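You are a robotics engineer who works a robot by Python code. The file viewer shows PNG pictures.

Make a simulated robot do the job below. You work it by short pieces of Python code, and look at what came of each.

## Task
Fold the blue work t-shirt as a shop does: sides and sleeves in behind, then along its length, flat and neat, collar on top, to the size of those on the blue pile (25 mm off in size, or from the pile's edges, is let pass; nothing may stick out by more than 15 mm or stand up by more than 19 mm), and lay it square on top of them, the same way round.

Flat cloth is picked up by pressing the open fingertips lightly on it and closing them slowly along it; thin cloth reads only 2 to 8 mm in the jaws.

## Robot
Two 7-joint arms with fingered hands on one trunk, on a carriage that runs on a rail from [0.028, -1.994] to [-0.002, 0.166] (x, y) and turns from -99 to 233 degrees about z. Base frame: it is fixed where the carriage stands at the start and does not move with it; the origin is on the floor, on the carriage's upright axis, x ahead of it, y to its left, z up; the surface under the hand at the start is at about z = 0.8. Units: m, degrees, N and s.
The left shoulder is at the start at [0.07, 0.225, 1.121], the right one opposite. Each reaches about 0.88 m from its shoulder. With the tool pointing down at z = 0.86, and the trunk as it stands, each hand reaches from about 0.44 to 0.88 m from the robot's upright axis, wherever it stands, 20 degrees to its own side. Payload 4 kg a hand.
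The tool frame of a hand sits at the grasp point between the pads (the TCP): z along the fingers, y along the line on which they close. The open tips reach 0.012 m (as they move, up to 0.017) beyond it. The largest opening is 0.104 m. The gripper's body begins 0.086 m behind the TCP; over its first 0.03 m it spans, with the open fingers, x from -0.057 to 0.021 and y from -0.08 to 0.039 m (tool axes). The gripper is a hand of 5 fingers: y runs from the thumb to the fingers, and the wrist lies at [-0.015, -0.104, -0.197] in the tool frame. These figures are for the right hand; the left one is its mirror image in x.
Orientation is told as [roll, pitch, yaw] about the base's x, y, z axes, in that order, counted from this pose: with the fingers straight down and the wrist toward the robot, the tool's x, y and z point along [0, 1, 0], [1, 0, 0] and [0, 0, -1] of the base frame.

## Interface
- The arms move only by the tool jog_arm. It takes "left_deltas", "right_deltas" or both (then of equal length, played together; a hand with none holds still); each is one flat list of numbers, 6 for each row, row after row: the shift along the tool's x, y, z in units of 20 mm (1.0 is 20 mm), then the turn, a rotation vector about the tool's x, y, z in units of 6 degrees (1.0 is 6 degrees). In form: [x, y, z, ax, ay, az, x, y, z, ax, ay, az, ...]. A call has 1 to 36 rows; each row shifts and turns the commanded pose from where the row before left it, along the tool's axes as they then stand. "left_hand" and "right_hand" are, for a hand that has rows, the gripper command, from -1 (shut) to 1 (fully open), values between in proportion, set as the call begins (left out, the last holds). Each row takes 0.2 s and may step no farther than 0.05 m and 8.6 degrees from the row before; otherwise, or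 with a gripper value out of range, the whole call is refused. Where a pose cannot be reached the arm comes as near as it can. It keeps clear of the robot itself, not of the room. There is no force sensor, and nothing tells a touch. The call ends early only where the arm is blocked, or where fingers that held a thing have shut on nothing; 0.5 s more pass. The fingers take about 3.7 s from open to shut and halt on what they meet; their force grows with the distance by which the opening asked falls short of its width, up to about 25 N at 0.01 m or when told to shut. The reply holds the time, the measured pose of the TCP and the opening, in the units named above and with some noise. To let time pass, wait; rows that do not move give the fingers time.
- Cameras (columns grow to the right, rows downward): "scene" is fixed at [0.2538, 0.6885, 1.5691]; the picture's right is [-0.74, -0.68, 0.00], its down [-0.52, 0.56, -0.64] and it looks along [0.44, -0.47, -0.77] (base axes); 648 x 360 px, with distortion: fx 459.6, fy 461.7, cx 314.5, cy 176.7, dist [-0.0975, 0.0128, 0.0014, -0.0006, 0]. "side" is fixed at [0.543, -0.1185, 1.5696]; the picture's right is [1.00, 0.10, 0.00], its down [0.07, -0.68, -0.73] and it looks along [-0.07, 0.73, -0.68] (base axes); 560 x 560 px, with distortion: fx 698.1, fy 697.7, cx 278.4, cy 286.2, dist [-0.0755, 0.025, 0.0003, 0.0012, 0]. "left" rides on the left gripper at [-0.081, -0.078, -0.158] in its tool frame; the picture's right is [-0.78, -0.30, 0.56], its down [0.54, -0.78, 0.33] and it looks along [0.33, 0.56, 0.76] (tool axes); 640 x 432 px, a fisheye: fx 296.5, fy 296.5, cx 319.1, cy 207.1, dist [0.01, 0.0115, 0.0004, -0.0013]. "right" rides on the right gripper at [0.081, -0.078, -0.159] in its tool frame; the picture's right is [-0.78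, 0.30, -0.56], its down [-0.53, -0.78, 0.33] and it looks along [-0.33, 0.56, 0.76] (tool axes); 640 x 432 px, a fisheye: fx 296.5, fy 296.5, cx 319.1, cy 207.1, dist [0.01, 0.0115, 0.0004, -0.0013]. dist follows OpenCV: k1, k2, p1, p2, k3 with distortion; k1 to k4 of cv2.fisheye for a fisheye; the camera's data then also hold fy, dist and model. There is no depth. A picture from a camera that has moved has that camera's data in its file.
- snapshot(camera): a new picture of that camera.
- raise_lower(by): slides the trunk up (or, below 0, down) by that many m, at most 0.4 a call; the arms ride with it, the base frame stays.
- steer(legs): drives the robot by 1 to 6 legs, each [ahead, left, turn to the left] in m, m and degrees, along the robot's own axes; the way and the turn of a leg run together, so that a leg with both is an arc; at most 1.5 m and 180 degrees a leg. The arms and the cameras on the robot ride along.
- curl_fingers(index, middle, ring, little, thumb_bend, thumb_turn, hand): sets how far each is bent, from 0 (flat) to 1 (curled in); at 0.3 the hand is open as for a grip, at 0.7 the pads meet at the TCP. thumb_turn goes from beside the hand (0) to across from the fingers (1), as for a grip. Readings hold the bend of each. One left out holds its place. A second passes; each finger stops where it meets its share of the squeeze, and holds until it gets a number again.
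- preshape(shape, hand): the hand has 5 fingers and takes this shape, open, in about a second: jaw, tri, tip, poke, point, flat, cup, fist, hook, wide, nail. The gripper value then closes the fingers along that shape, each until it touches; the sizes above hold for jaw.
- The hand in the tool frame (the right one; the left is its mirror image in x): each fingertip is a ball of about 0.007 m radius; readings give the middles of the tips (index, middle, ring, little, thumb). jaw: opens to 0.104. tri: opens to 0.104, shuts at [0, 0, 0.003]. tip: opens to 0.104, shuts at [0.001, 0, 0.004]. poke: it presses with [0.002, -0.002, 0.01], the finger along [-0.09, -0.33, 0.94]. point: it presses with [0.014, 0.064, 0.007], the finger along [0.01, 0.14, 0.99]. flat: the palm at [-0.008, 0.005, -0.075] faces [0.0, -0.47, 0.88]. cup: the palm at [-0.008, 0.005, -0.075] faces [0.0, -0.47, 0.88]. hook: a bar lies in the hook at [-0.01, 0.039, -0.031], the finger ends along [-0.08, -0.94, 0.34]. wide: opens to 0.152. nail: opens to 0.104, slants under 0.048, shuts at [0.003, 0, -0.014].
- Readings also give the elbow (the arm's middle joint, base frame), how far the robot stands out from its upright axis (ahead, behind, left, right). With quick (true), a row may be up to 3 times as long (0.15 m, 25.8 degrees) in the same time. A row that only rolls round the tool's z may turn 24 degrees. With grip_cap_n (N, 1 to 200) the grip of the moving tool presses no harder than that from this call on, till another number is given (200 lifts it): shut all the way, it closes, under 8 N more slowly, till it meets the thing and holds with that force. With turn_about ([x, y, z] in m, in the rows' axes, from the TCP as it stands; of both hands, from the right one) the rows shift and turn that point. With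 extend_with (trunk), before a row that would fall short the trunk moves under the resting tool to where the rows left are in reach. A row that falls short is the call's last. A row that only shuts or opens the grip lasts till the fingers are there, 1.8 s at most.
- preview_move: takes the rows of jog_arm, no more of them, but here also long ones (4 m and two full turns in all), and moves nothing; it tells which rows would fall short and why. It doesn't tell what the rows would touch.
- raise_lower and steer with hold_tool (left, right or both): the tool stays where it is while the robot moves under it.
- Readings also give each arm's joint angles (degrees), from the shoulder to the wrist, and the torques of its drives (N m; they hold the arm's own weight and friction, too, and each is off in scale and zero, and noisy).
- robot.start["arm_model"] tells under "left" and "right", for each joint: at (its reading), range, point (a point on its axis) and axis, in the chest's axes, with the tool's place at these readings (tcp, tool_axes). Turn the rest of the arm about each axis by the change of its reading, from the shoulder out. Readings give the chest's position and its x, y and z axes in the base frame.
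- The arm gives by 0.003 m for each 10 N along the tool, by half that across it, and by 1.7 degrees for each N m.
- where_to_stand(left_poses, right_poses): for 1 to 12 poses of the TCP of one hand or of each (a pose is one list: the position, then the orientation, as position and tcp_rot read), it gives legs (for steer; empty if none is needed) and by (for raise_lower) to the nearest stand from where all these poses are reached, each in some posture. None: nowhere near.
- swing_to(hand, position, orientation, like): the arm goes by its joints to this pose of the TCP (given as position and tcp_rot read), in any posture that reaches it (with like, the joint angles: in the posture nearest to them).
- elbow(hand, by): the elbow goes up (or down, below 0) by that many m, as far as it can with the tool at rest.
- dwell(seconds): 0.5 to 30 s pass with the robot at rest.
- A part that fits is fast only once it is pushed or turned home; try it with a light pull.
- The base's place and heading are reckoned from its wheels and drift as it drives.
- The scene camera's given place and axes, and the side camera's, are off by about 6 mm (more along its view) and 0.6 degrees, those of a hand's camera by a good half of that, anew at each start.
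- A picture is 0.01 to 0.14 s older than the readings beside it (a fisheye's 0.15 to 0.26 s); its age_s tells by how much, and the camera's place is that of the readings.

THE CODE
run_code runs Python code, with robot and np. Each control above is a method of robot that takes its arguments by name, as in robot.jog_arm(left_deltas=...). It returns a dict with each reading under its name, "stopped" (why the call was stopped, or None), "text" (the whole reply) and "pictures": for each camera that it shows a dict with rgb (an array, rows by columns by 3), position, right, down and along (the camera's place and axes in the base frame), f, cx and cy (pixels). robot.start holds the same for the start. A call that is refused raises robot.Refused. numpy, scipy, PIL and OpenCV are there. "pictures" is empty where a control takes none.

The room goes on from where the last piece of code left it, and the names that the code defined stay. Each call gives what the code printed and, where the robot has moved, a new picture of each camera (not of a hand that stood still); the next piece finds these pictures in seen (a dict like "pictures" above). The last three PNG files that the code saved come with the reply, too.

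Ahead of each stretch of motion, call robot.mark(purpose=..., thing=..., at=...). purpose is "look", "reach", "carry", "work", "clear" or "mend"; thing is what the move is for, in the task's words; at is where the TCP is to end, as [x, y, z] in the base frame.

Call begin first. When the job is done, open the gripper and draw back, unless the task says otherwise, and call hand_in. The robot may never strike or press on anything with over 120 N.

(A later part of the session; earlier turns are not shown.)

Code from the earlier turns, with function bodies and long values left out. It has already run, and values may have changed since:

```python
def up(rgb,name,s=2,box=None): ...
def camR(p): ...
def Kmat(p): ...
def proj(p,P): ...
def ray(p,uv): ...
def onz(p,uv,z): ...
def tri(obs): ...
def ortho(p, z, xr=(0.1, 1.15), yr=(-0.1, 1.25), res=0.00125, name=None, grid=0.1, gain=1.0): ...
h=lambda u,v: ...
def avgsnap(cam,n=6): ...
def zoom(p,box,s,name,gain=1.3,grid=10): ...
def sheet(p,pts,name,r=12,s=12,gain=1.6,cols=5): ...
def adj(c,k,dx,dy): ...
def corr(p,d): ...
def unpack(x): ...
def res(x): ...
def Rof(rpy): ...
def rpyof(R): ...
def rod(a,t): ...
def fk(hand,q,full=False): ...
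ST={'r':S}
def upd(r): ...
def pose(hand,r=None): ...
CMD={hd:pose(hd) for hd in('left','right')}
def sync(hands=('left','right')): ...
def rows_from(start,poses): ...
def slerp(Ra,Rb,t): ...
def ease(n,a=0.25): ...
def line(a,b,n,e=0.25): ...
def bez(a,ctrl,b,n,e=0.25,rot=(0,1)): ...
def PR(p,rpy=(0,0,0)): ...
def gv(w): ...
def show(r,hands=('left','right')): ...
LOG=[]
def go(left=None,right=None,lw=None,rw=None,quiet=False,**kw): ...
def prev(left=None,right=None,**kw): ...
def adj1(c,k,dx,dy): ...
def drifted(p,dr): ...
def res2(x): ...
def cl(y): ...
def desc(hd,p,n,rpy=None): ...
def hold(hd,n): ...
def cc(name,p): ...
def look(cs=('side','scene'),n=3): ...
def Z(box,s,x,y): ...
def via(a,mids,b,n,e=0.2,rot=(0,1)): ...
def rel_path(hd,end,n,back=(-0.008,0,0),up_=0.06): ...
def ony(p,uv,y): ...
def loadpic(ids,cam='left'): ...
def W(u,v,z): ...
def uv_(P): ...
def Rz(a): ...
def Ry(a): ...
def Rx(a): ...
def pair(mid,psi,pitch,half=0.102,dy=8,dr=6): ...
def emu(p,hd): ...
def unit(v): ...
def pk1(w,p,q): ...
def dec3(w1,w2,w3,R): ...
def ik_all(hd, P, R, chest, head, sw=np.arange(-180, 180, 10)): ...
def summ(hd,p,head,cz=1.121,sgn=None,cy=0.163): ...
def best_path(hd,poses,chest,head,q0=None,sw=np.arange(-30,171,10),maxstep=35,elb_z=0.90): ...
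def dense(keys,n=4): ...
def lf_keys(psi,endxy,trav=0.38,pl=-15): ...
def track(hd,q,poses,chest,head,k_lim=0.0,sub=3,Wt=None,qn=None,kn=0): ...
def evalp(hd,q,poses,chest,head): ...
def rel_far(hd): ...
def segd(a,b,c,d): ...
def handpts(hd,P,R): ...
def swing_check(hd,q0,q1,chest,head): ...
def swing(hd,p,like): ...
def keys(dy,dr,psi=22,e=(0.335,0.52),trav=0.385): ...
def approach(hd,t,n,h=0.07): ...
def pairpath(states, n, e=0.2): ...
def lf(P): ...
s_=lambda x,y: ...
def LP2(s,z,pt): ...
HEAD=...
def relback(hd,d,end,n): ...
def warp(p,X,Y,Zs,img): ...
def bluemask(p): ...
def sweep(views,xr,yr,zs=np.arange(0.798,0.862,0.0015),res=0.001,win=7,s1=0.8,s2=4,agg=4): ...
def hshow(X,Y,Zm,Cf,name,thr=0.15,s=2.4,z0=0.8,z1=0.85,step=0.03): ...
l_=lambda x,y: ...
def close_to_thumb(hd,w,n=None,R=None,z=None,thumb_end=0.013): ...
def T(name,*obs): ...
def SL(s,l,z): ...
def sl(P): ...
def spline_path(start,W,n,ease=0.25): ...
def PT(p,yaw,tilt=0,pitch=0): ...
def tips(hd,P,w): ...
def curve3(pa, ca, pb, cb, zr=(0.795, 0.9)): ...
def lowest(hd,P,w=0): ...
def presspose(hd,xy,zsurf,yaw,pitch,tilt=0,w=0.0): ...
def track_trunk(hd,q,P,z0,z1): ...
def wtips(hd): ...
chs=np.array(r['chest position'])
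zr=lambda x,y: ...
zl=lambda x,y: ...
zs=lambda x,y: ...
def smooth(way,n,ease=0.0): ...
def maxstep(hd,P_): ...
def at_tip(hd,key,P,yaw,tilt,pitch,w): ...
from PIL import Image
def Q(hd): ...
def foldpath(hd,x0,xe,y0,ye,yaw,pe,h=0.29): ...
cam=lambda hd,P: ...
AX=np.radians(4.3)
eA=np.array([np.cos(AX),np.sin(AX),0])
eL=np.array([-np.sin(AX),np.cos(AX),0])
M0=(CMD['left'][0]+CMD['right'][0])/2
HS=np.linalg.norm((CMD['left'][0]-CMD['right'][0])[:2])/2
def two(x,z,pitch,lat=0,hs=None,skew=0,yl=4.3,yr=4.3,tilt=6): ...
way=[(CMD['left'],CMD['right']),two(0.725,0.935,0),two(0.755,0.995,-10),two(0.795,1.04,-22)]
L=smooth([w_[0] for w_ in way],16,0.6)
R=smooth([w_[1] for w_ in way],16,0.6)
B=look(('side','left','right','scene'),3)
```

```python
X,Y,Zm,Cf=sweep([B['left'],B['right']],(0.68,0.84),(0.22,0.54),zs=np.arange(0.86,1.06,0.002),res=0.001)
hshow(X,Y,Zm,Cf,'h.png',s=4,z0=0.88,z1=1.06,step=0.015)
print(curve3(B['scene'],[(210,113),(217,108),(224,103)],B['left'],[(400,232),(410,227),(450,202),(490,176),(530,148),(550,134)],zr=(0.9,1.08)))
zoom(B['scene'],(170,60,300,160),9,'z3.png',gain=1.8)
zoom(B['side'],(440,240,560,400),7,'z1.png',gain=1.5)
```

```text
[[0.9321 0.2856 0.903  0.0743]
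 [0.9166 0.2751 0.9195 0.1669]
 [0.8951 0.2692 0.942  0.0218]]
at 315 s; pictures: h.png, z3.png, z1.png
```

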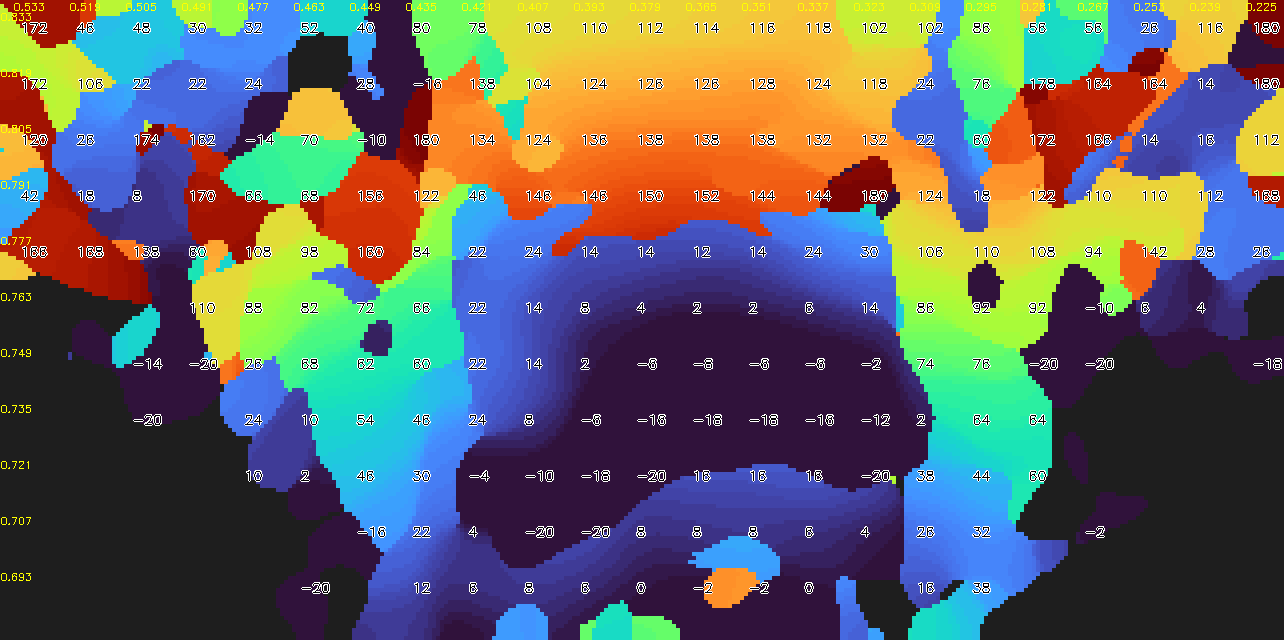

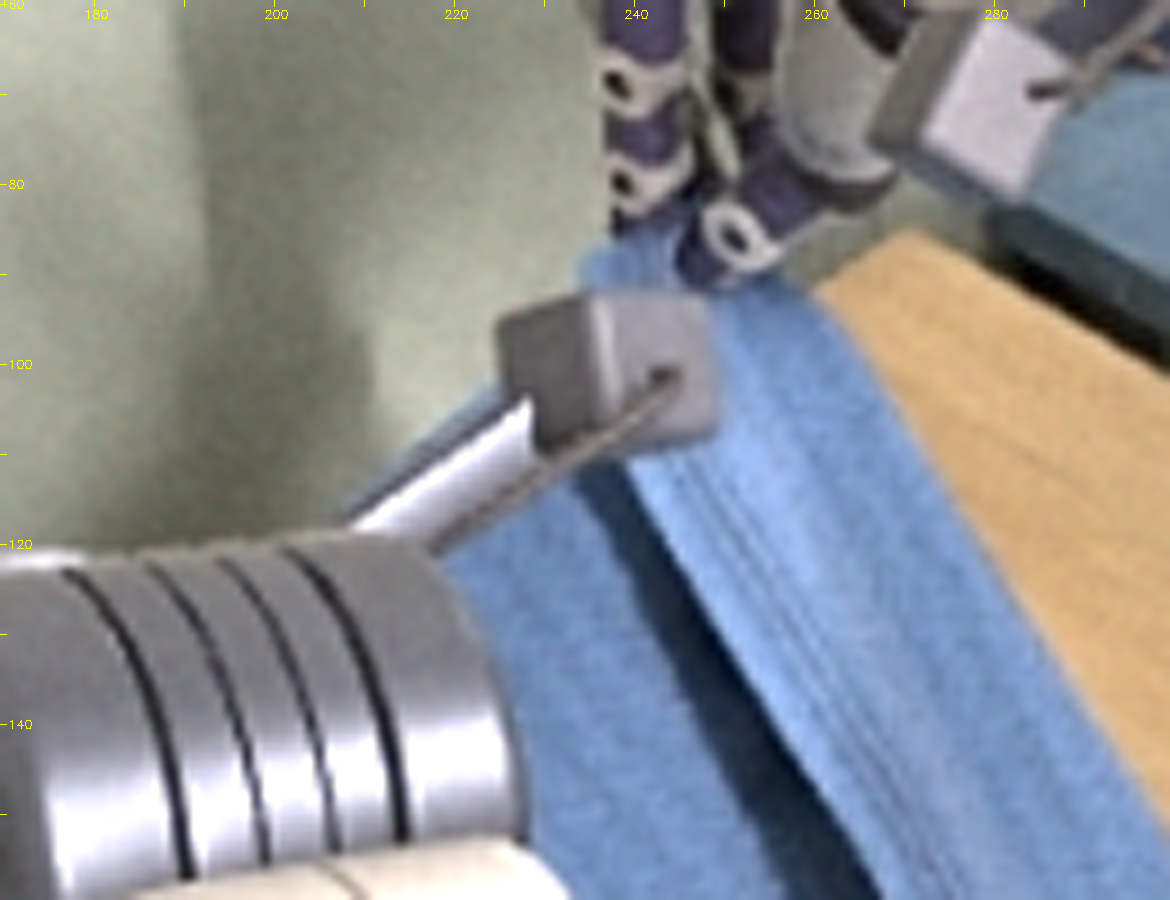

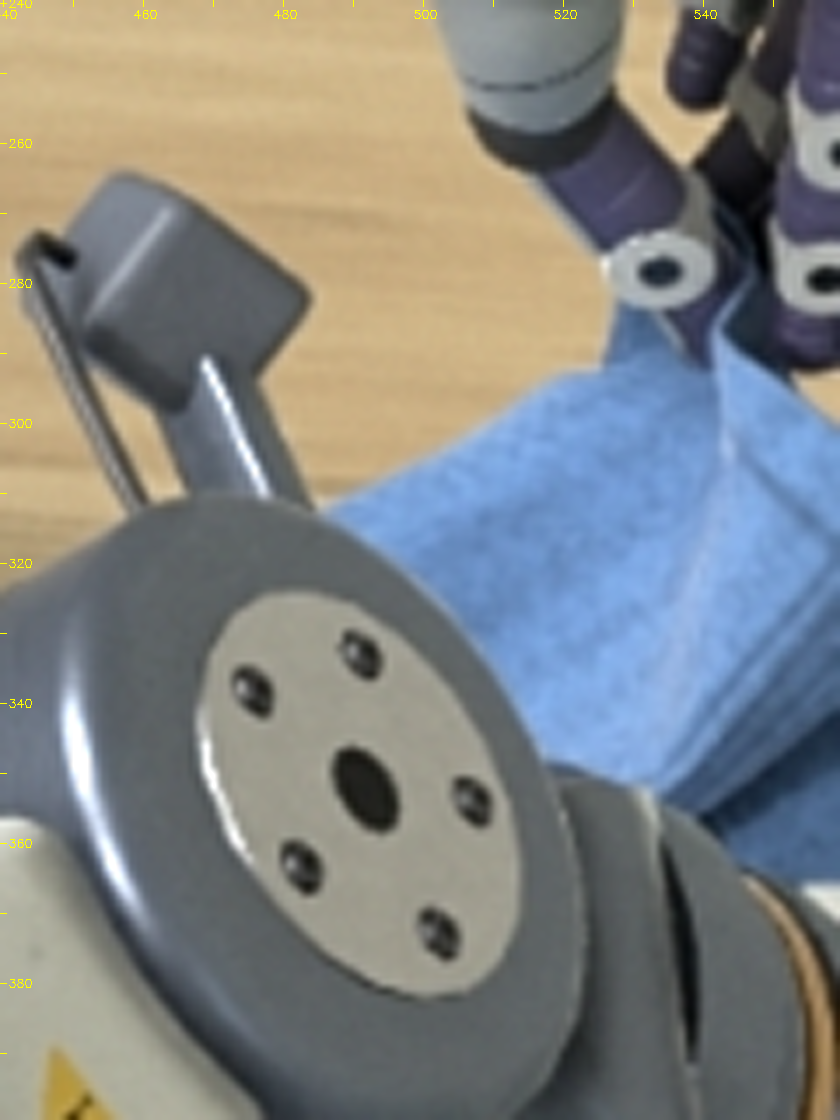

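```python
print([(i,round(r['chest position'][2],3)) for i,r in enumerate(LOG) if i==0 or abs(r['chest position'][2]-LOG[i-1]['chest position'][2])>0.01])
print(ST['r']['trunk travel left (down, up)'], ST['r']['stands out'])
for cz in (1.05,1.0,0.96):
  c=np.array([chs[0],chs[1],cz])
  for xe,pe in ((0.885,-45),(0.88,-40),(0.875,-40),(0.885,-50)):
    way=[(CMD['left'],CMD['right']),two(0.84,0.97,-30,hs=0.105),two(0.87,0.895,pe,hs=0.101,skew=-0.002,tilt=3,yr=12),two(xe,0.826,pe,hs=0.098,skew=-0.003,tilt=0,yr=16)]
    out=[]
    for k,hd in enumerate(('left','right')):
        q=track_trunk(hd,Q(hd),CMD[hd],1.2,cz)
        m,e,qs,el=evalp(hd,q,smooth([w_[k] for w_ in way],12),c,HEAD)
        out.append((round(m,1),round(e,4),qs[-1].round(0).tolist(),round(el[:,2].min(),2)))
    print(cz,xe,pe,out, round(np.linalg.norm(cam('left',way[-1][0])-cam('right',way[-1][1])),3))
```

```text
[(0, 1.121), (15, 1.2), (52, 1.03), (55, 1.198)]
[-0.694, 0.246] [0.87, 0.6, 0.42, 2.35]
1.05 0.885 -45 [(np.float64(0.0), np.float64(1.3453), [170.0, 147.0, -29.0, 2.0, -49.0, 115.0, 172.0], np.float64(0.78)), (np.float64(24.0), np.float64(0.0), [79.0, 1.0, -105.0, 25.0, -11.0, -22.0, 114.0], np.float64(0.98))] 0.07
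1.05 0.88 -40 [(np.float64(21.1), np.float64(0.0034), [77.0, -2.0, -85.0, 6.0, 63.0, -1.0, 20.0], np.float64(0.98)), (np.float64(25.0), np.float64(0.0), [81.0, 2.0, -106.0, 28.0, 7.0, -22.0, 99.0], np.float64(0.99))] 0.069
1.05 0.875 -40 [(np.float64(24.4), np.float64(0.0), [75.0, 1.0, -65.0, 15.0, 21.0, -6.0, 43.0], np.float64(0.97)), (np.float64(26.7), np.float64(0.0), [81.0, 4.0, -106.0, 32.0, 6.0, -24.0, 100.0], np.float64(0.99))] 0.069
1.05 0.885 -50 [(np.float64(14.0), np.float64(0.0529), [64.0, -9.0, 3.0, 24.0, -51.0, 3.0, 46.0], np.float64(0.92)), (np.float64(23.9), np.float64(0.0), [77.0, 1.0, -106.0, 25.0, -25.0, -26.0, 128.0], np.float64(0.97))] 0.071
1.0 0.885 -45 [(np.float64(25.9), np.float64(0.0), [75.0, 3.0, -57.0, 20.0, 3.0, -7.0, 52.0], np.float64(0.92)), (np.float64(28.0), np.float64(0.0), [84.0, 5.0, -105.0, 34.0, 0.0, -25.0, 104.0], np.float64(0.96))] 0.07
1.0 0.88 -40 [(np.float64(27.7), np.float64(0.0), [79.0, 5.0, -71.0, 21.0, 30.0, -12.0, 40.0], np.float64(0.94)), (np.float64(28.2), np.float64(0.0), [86.0, 5.0, -106.0, 35.0, 16.0, -25.0, 91.0], np.float64(0.97))] 0.069
1.0 0.875 -40 [(np.float64(30.2), np.float64(0.0), [77.0, 7.0, -69.0, 27.0, 24.0, -14.0, 44.0], np.float64(0.93)), (np.float64(29.5), np.float64(0.0), [87.0, 7.0, -106.0, 38.0, 15.0, -27.0, 92.0], np.float64(0.98))] 0.069
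1.0 0.885 -50 [(np.float64(23.3), np.float64(0.0), [70.0, 0.0, -31.0, 22.0, -28.0, -3.0, 57.0], np.float64(0.9)), (np.float64(28.5), np.float64(0.0), [83.0, 5.0, -105.0, 35.0, -14.0, -28.0, 116.0], np.float64(0.95))] 0.071
0.96 0.885 -45 [(np.float64(29.5), np.float64(0.0), [79.0, 6.0, -65.0, 26.0, 15.0, -12.0, 50.0], np.float64(0.9)), (np.float64(29.7), np.float64(0.0), [89.0, 7.0, -105.0, 38.0, 8.0, -27.0, 98.0], np.float64(0.95))] 0.07
0.96 0.88 -40 [(np.float64(30.1), np.float64(0.0), [82.0, 7.0, -72.0, 26.0, 34.0, -16.0, 38.0], np.float64(0.92)), (np.float64(29.5), np.float64(0.0), [90.0, 7.0, -106.0, 38.0, 23.0, -27.0, 85.0], np.float64(0.96))] 0.069
0.96 0.875 -40 [(np.float64(32.1), np.float64(0.0), [81.0, 9.0, -72.0, 31.0, 30.0, -18.0, 42.0], np.float64(0.91)), (np.float64(30.7), np.float64(0.0), [91.0, 8.0, -105.0, 41.0, 22.0, -28.0, 86.0], np.float64(0.96))] 0.069
0.96 0.885 -50 [(np.float64(28.7), np.float64(0.0), [73.0, 6.0, -50.0, 29.0, -10.0, -10.0, 59.0], np.float64(0.87)), (np.float64(30.4), np.float64(0.0), [87.0, 7.0, -105.0, 40.0, -6.0, -29.0, 110.0], np.float64(0.94))] 0.071
at 315 s; pictures: none, as the robot has not moved
```

```python
E=two(0.872,0.865,-42,hs=0.100,skew=-0.003,tilt=4,yr=13)
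robot.mark(purpose='mend',thing='hem of the blue work t-shirt (panel slipped from the grips)',at=[float(v) for v in E[0][0]])
keep=dict(CMD)
r=upd(robot.raise_lower(by=-0.2,hold_tool='both')); show(r)
sync(); chs=np.array(r['chest position']); print(chs)
way=[(CMD['left'],CMD['right']),two(0.832,0.985,-30,hs=0.106,tilt=5,yr=7),two(0.858,0.925,-38,hs=0.103,skew=-0.002,tilt=4,yr=11),E]
L=smooth([w_[0] for w_ in way],13,0.6); R=smooth([w_[1] for w_ in way],13,0.6)
t=prev(L,R); print(maxstep('left',L),maxstep('right',R),t[:300])
print([round(np.linalg.norm(cam('left',l)-cam('right',r_)),3) for l,r_ in zip(L,R)][::3])
if t.startswith('every'):
    go(left=L,right=R)
    B=look(('side','left','right','scene'),3)
    Image.fromarray(np.hstack([np.clip(B[c]['rgb']*1.9,0,255).astype(np.uint8) for c in ('left','right')])).resize((1920,648),Image.LANCZOS).save('hands.png')
    zoom(B['side'],(0,200,560,560),3,'z1.png',gain=1.6)
    zoom(B['scene'],(100,60,560,360),3.5,'z3.png',gain=1.8)
```

```text
t 318.5 stopped None base [-0.0008, 0.1621, 12.4] chest [-0.0027, 0.1629, 1.0022]
  left [0.7861 0.4827 1.041 ] [-6.3, -22.1, 4.2] err mm [-0.8 -1.2  1. ] w 0.0 elbow [0.318, 0.545, 1.063] q [99.3, 16.5, -68.3, 40.8, 67.1, -53.9, 17.5]
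  right [0.8037 0.2684 1.04  ] [5.9, -21.9, 4.3] err mm [ 0.6 -0.2  0. ] w 0.0 elbow [0.434, -0.019, 1.117] q [110.2, 11.2, -96.2, 51.4, 63.4, -58.7, 58.5]
[-0.0027  0.1629  1.0022]
(np.float64(0.02384554626293527), np.float64(2.9659627866468776)) (np.float64(0.024481065084726434), np.float64(3.2175901846194566)) every row is in reach
[np.float64(0.088), np.float64(0.087), np.float64(0.086), np.float64(0.086), np.float64(0.087)]
t 321.9 stopped None base [-0.0008, 0.1621, 12.4] chest [-0.0026, 0.163, 0.9994]
  left [0.8611 0.4828 0.8637] [-3.9, -41.8, 4.3] err mm [-0.4  1.2 -1.3] w 0.0 elbow [0.331, 0.516, 0.941] q [78.7, 11.2, -67.8, 33.0, 34.5, -14.8, 36.5]
  right [0.8835 0.2819 0.864 ] [4.0, -42.0, 12.8] err mm [ 1.  -0.7 -1. ] w 0.0 elbow [0.453, -0.007, 0.986] q [88.4, 9.9, -100.7, 44.0, 13.6, -29.7, 91.6]
at 322 s; pictures: scene, right, left, side, hands.png, z1.png, z3.png
```

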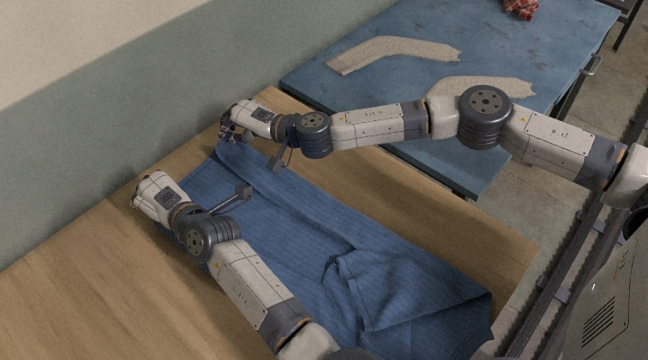

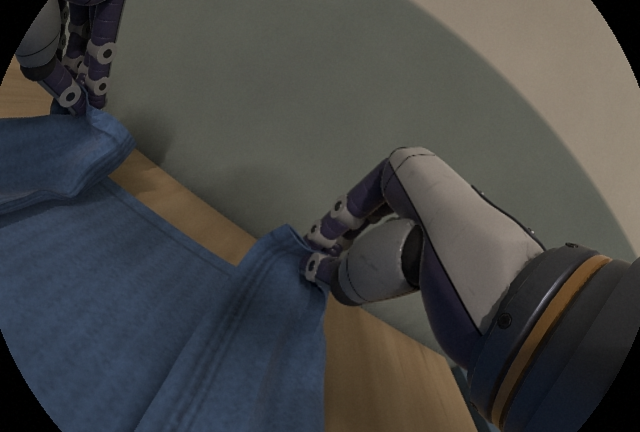

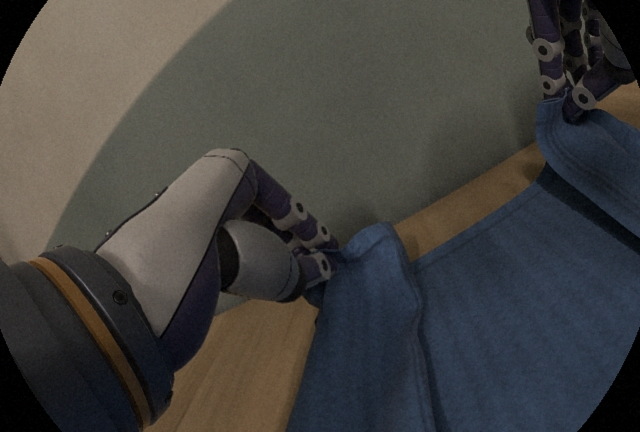

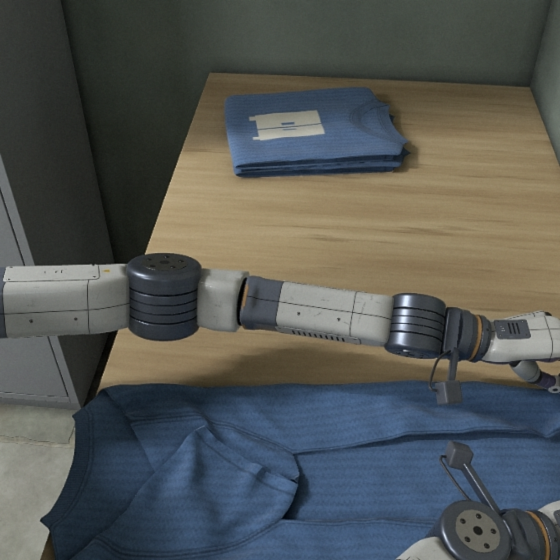

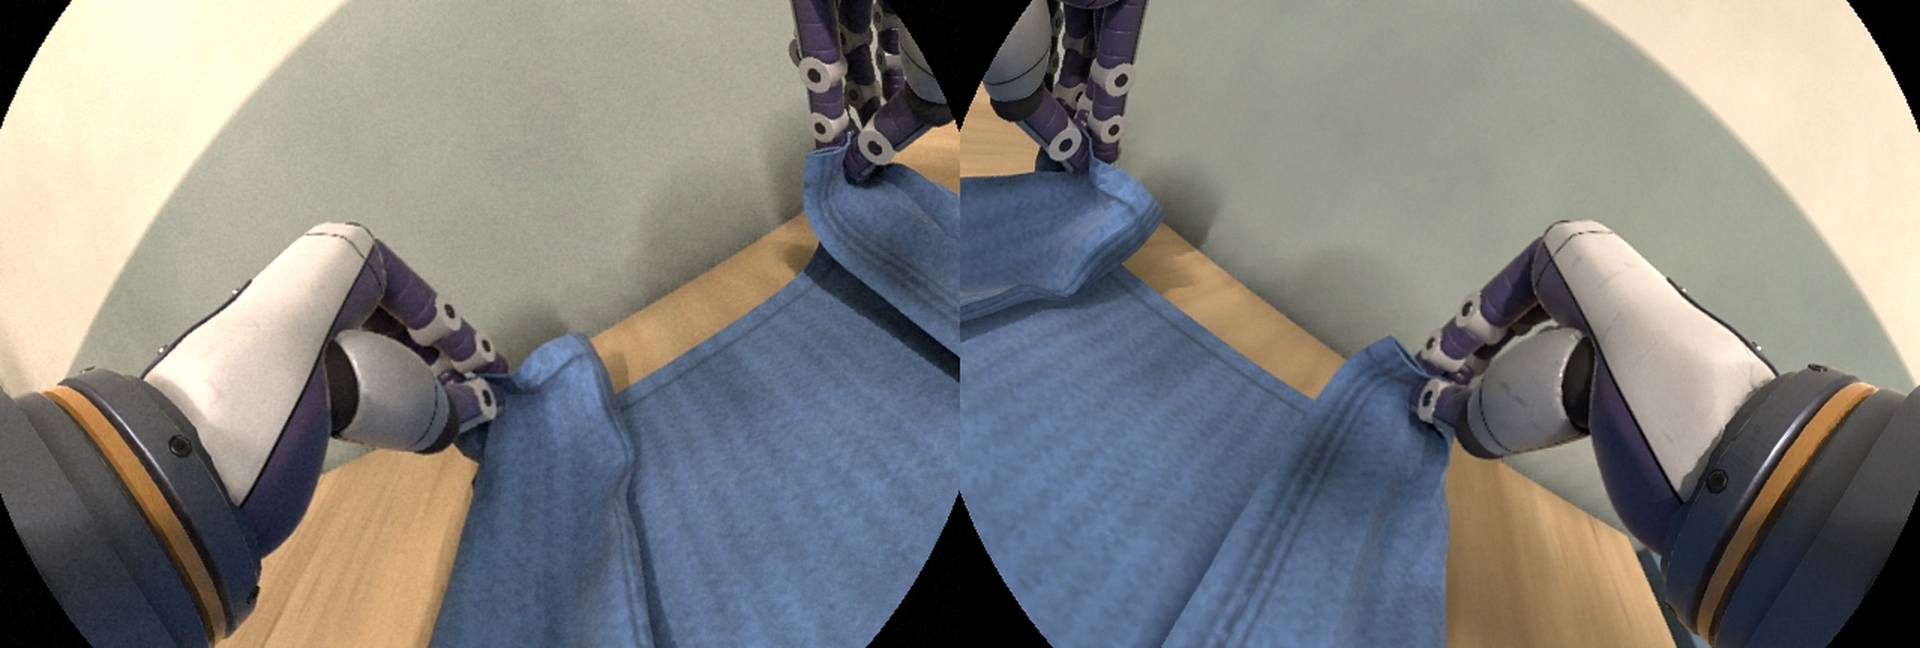

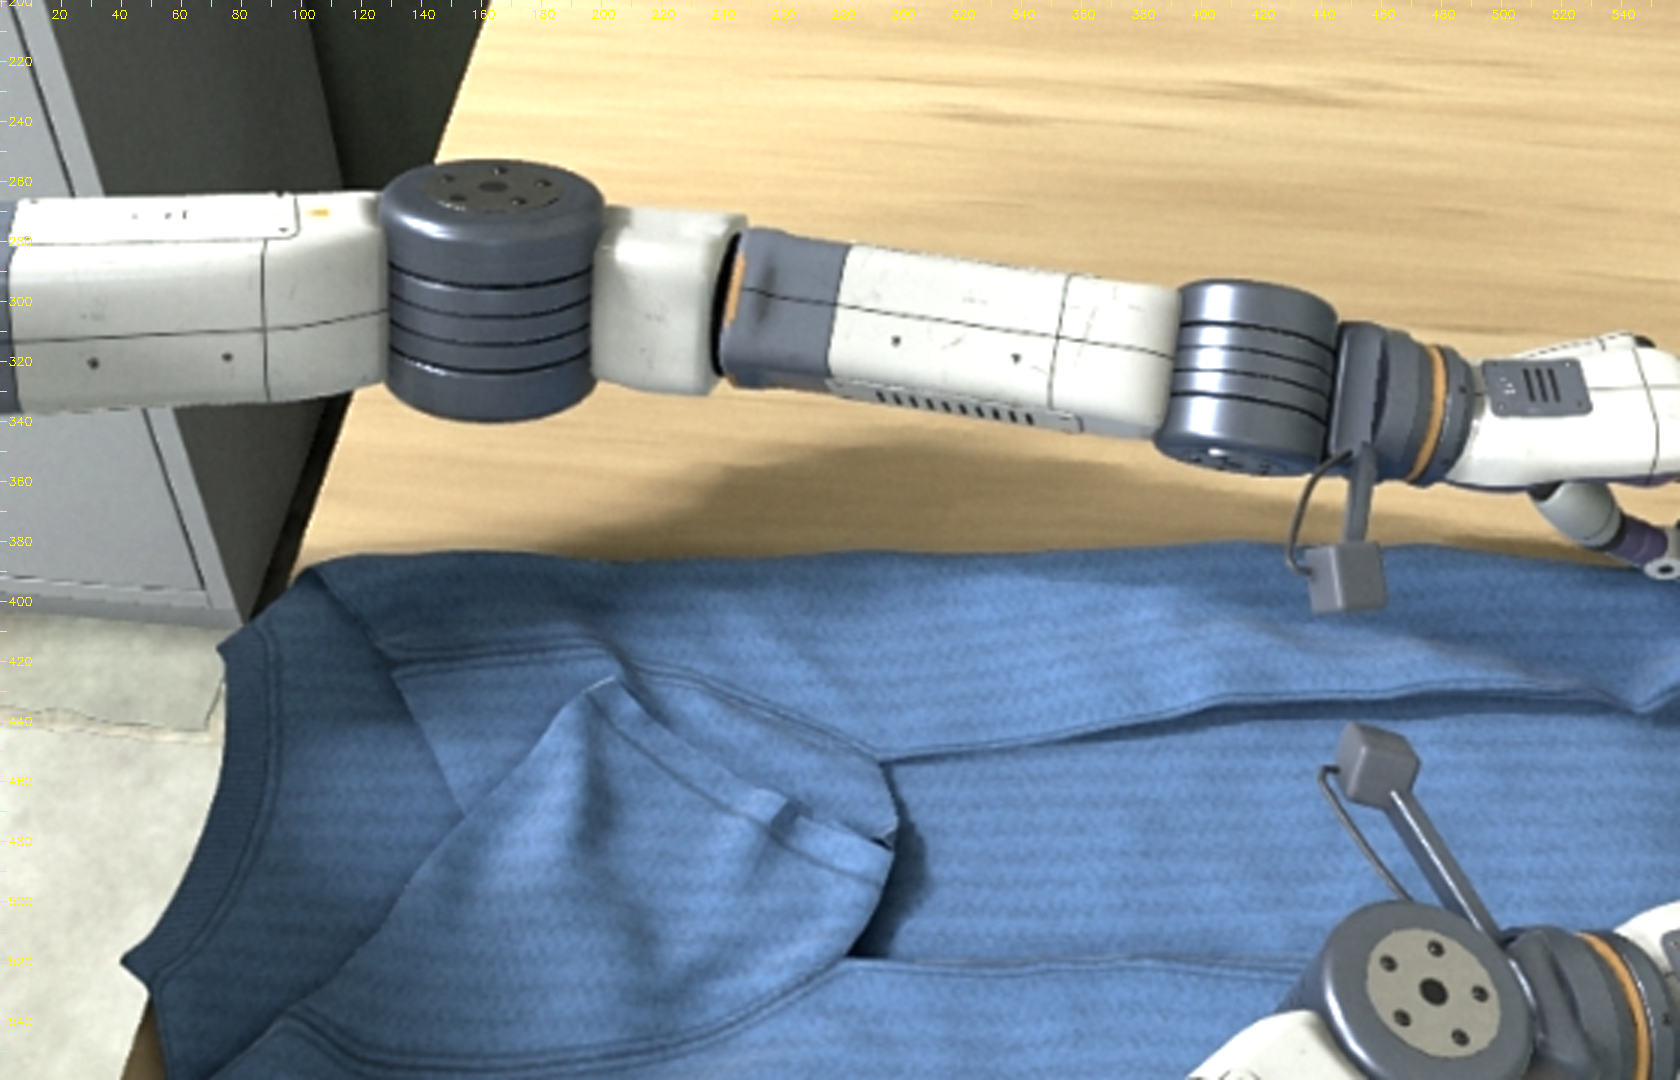

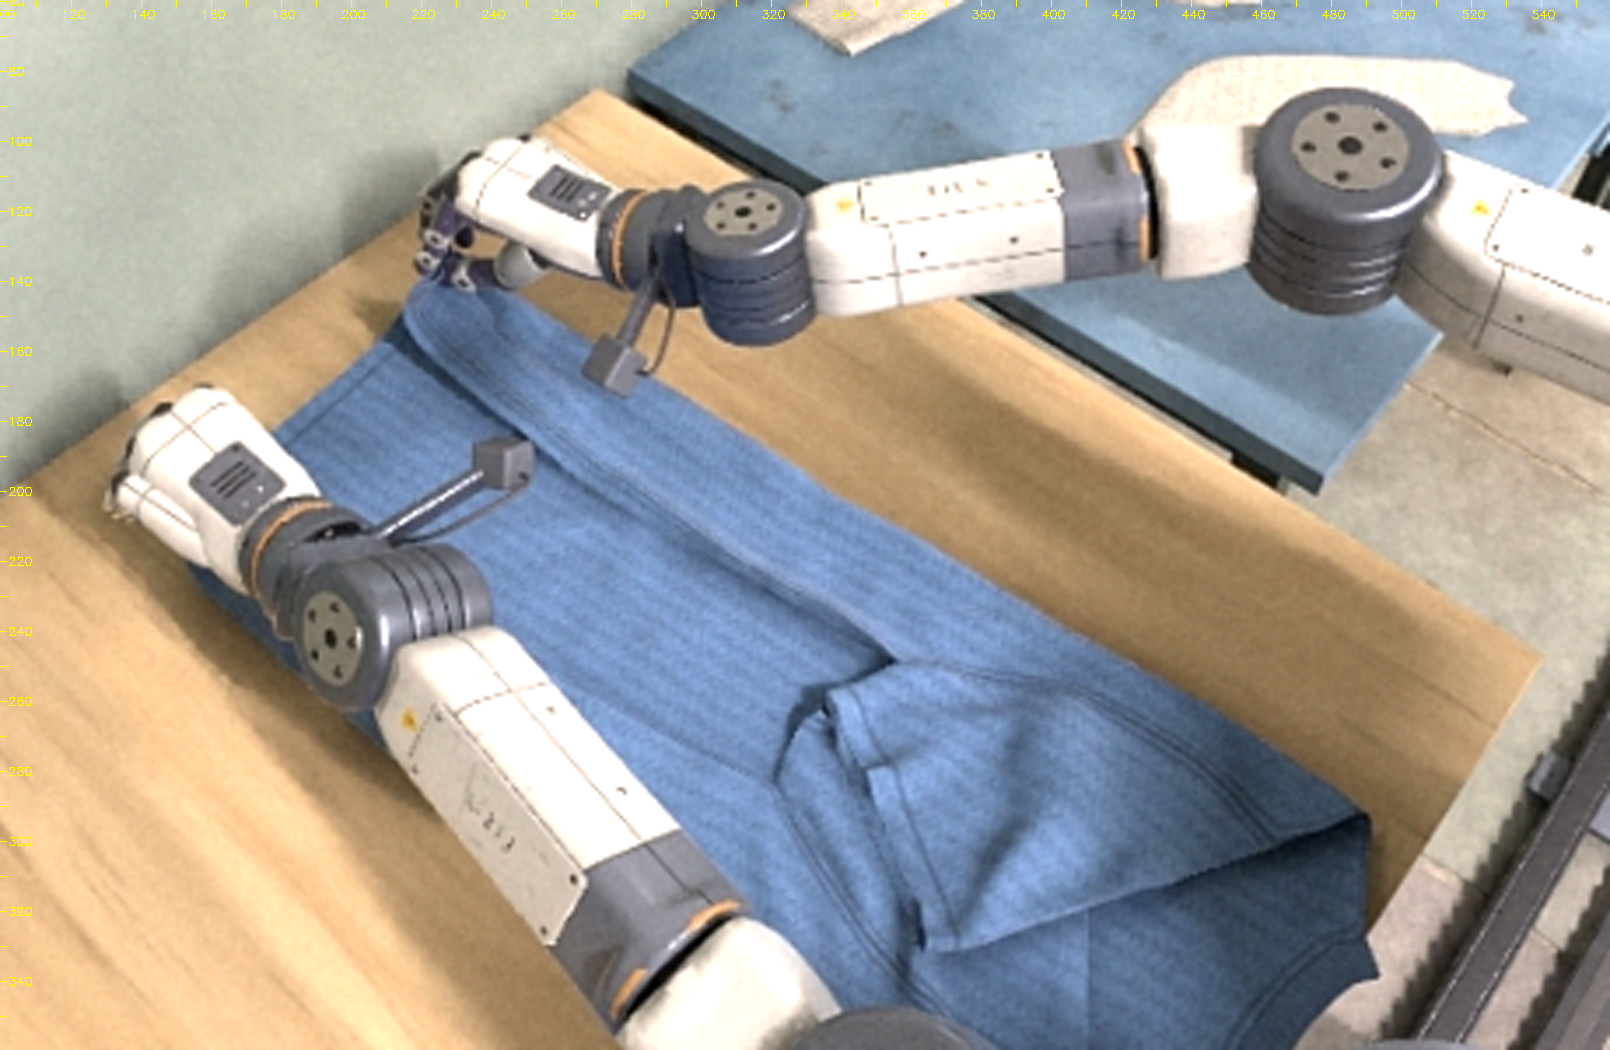

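```python
for c,pts in (('scene',[(178,182),(195,169),(210,156)]),('left',[(415,262),(470,228),(535,183)]),('right',[(108,177),(170,222),(235,264)])):
    print(c,[np.round(onz(B[c],p,0.804)[0],3).tolist() for p in pts])
ortho(B['scene'],0.808,(0.18,0.98),(0.12,0.6),0.0008,'o1.png',grid=0.04,gain=1.7)
ortho(B['side'],0.808,(0.18,0.98),(0.12,0.6),0.0008,'o2.png',grid=0.04,gain=1.5)
Image.fromarray(np.hstack([np.array(Image.open('o1.png')),np.array(Image.open('o2.png'))])).save('o1.png')
ortho(B['left'],0.806,(0.72,0.98),(0.18,0.58),0.0006,'o2.png',grid=0.02,gain=1.9)
ortho(B['right'],0.806,(0.72,0.98),(0.18,0.58),0.0006,'o3.png',grid=0.02,gain=1.9)
Image.fromarray(np.hstack([np.array(Image.open('o2.png')),np.array(Image.open('o3.png'))])).save('o2.png')
import os; os.remove('o3.png')
```

```text
scene [[0.909, 0.417, 0.804], [0.911, 0.368, 0.804], [0.917, 0.32, 0.804]]
left [[0.904, 0.442, 0.804], [0.91, 0.39, 0.804], [0.919, 0.321, 0.804]]
right [[0.905, 0.462, 0.804], [0.915, 0.392, 0.804], [0.923, 0.328, 0.804]]
at 322 s; pictures: o1.png, o2.png
```

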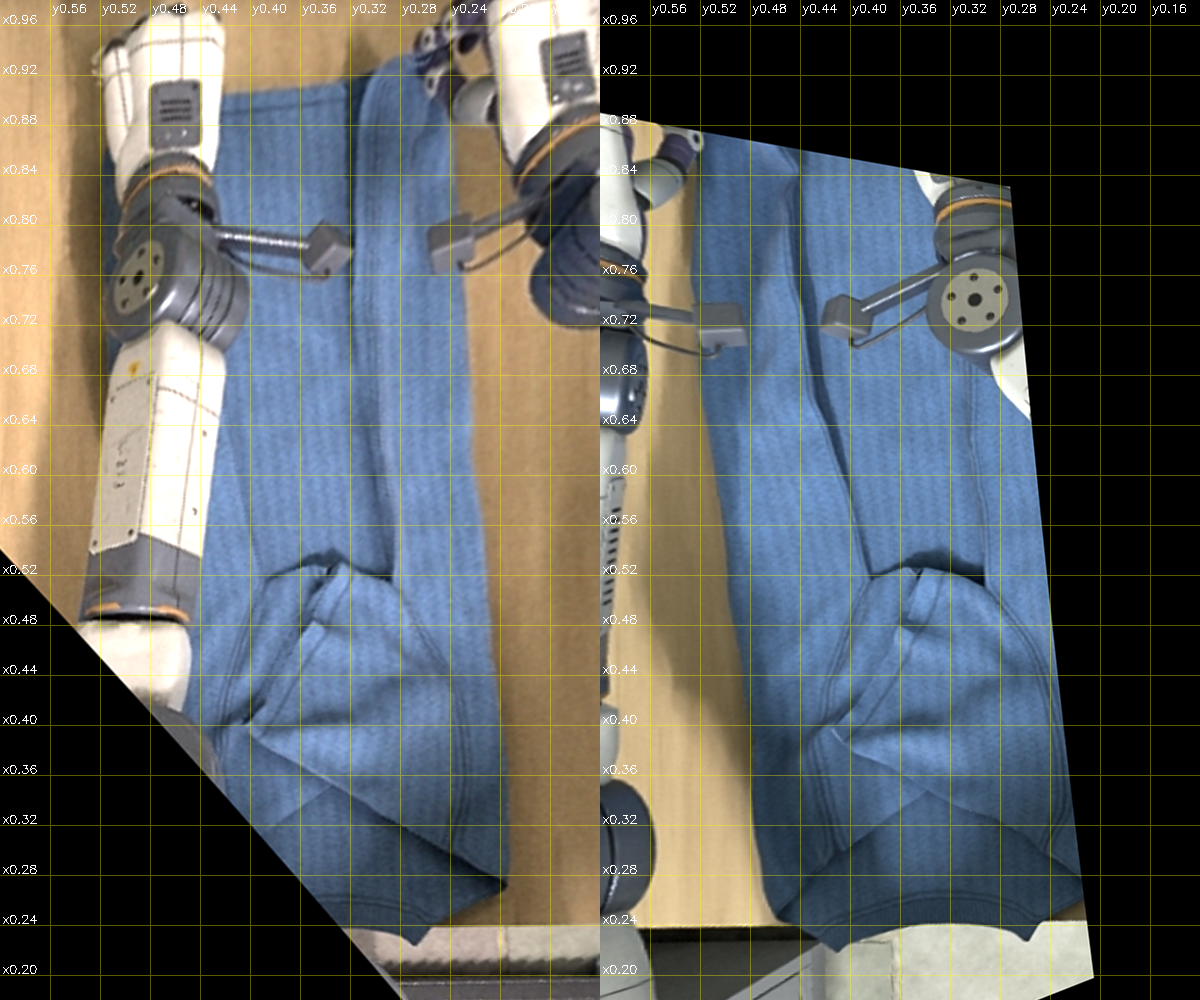

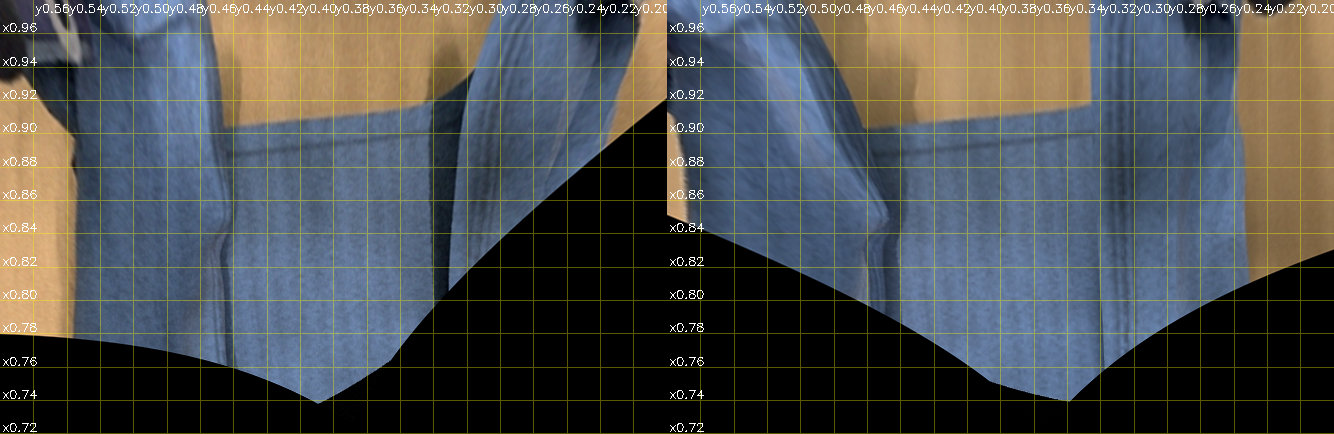

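```python
PLp=at_tip('left','thumb',(0.862,0.478,0.8108),4.3,-4,-40,0.0)
PRp=at_tip('right','thumb',(0.887,0.285,0.8108),13,4,-40,0.0)
print(PLp[0],PRp[0],np.linalg.norm(cam('left',PLp)-cam('right',PRp)))
a=CMD['left']; b=CMD['right']
L=bez(a,[PLp[0]+[0.004,0,0.025]],PLp,6); R=bez(b,[PRp[0]+[0.004,0,0.025]],PRp,6)
t=prev(L,R); print(t[:200])
if t.startswith('every'):
    robot.mark(purpose='mend',thing='hem of the blue work t-shirt (panel slipped from the grips)',at=[float(v) for v in PLp[0]])
    go(left=L,right=R)
    print(wtips('left')[4],wtips('right')[4])
    B=look(('side','left','right','scene'),3)
    Image.fromarray(np.hstack([np.clip(B[c]['rgb']*1.9,0,255).astype(np.uint8) for c in ('left','right')])).resize((1920,648),Image.LANCZOS).save('hands.png')
    zoom(B['scene'],(100,80,340,280),5,'z3.png',gain=1.8)
```

```text
[0.8669 0.4786 0.8189] [0.8919 0.2859 0.8189] 0.0802054182427684
every row is in reach
t 324.1 stopped None base [-0.0008, 0.1621, 12.4] chest [-0.0033, 0.1627, 0.9989]
  left [0.8664 0.4788 0.8202] [-3.9, -40.2, 4.5] err mm [-0.5  0.2  1.3] w 0.0 elbow [0.341, 0.485, 0.937] q [78.5, 5.8, -73.2, 21.4, 46.6, -8.4, 28.4]
  right [0.8922 0.2847 0.8198] [3.8, -40.5, 12.9] err mm [ 0.3 -1.2  0.9] w 0.0 elbow [0.447, 0.022, 0.963] q [84.8, 4.8, -103.4, 33.4, 12.7, -24.1, 94.3]
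[0.8627 0.4785 0.8135] [0.888  0.2842 0.8135]
at 324 s; pictures: scene, right, left, side, hands.png, z3.png
```

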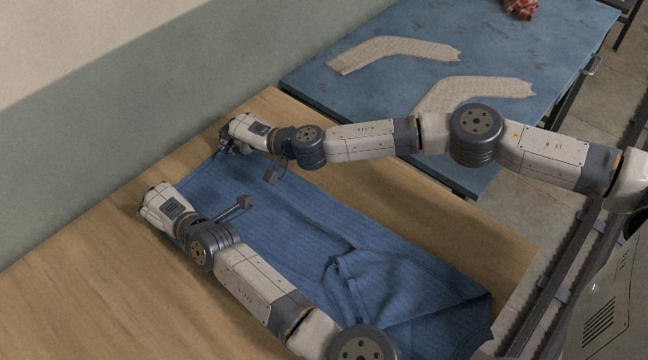

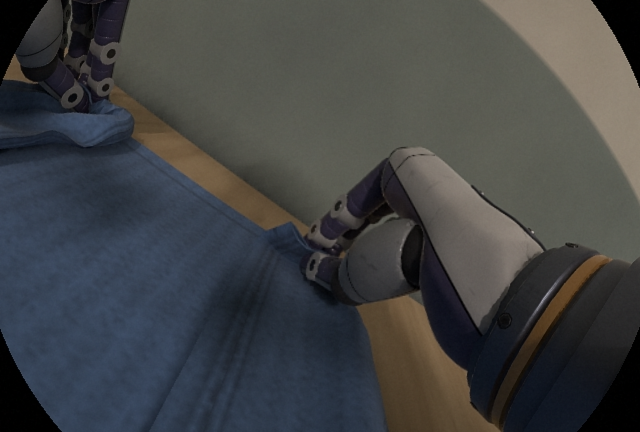

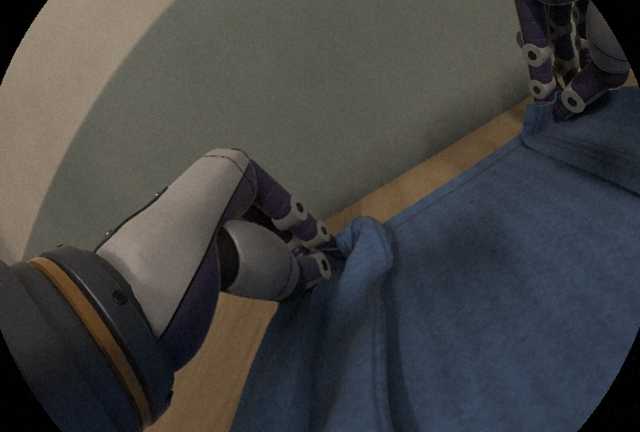

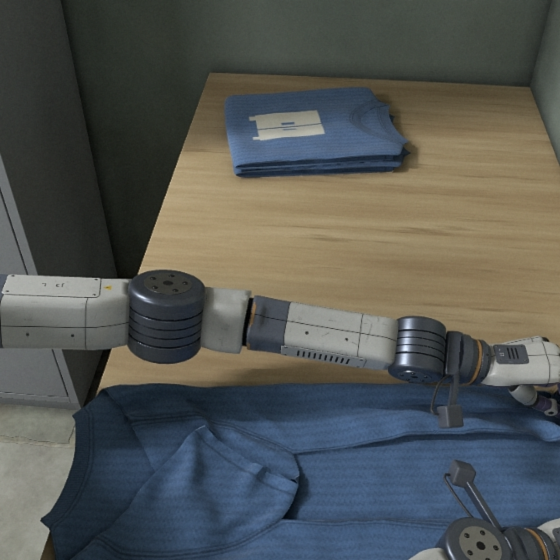

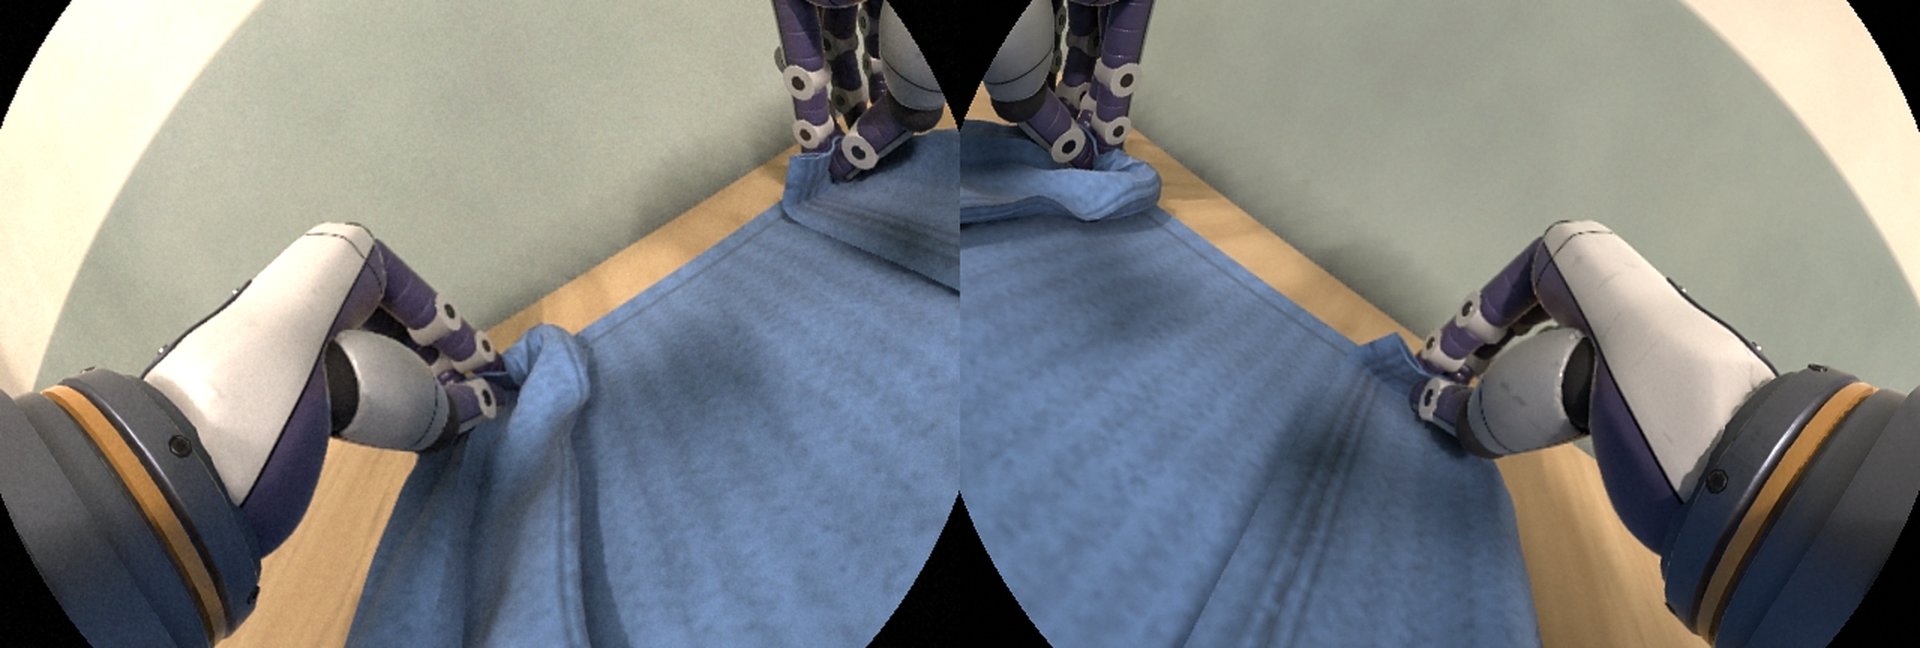

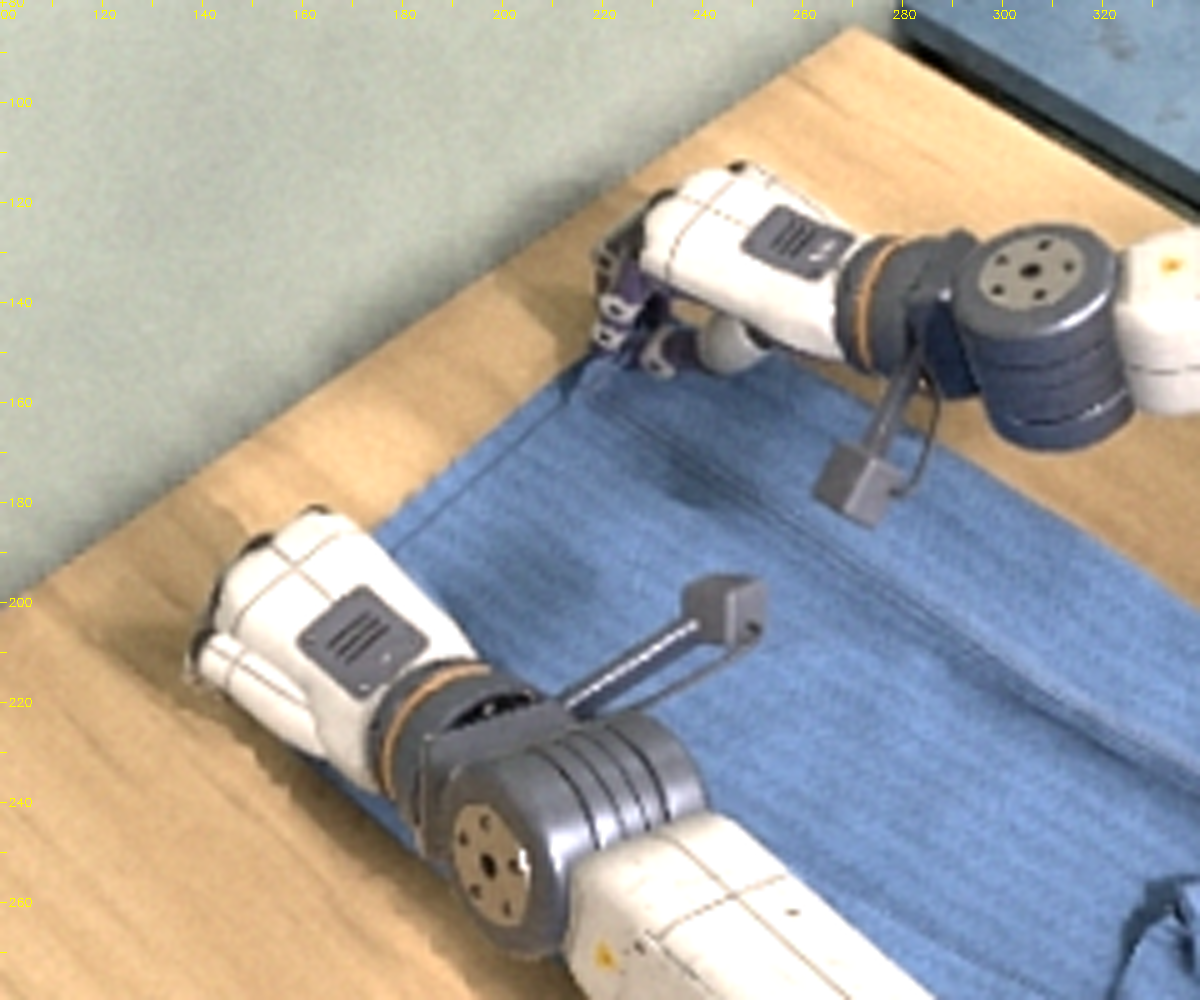

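```python
X,Y,Zm,Cf=sweep([B['left'],B['right'],B['side']],(0.70,0.95),(0.2,0.58))
hshow(X,Y,Zm,Cf,'h.png',s=3.5,z0=0.8,z1=0.84,step=0.015)
zoom(B['left'],(200,180,480,432),4.5,'z1.png',gain=2.4)
zoom(B['side'],(280,360,560,470),6,'z2.png',gain=1.6)
```

```text
at 324 s; pictures: h.png, z1.png, z2.png
```

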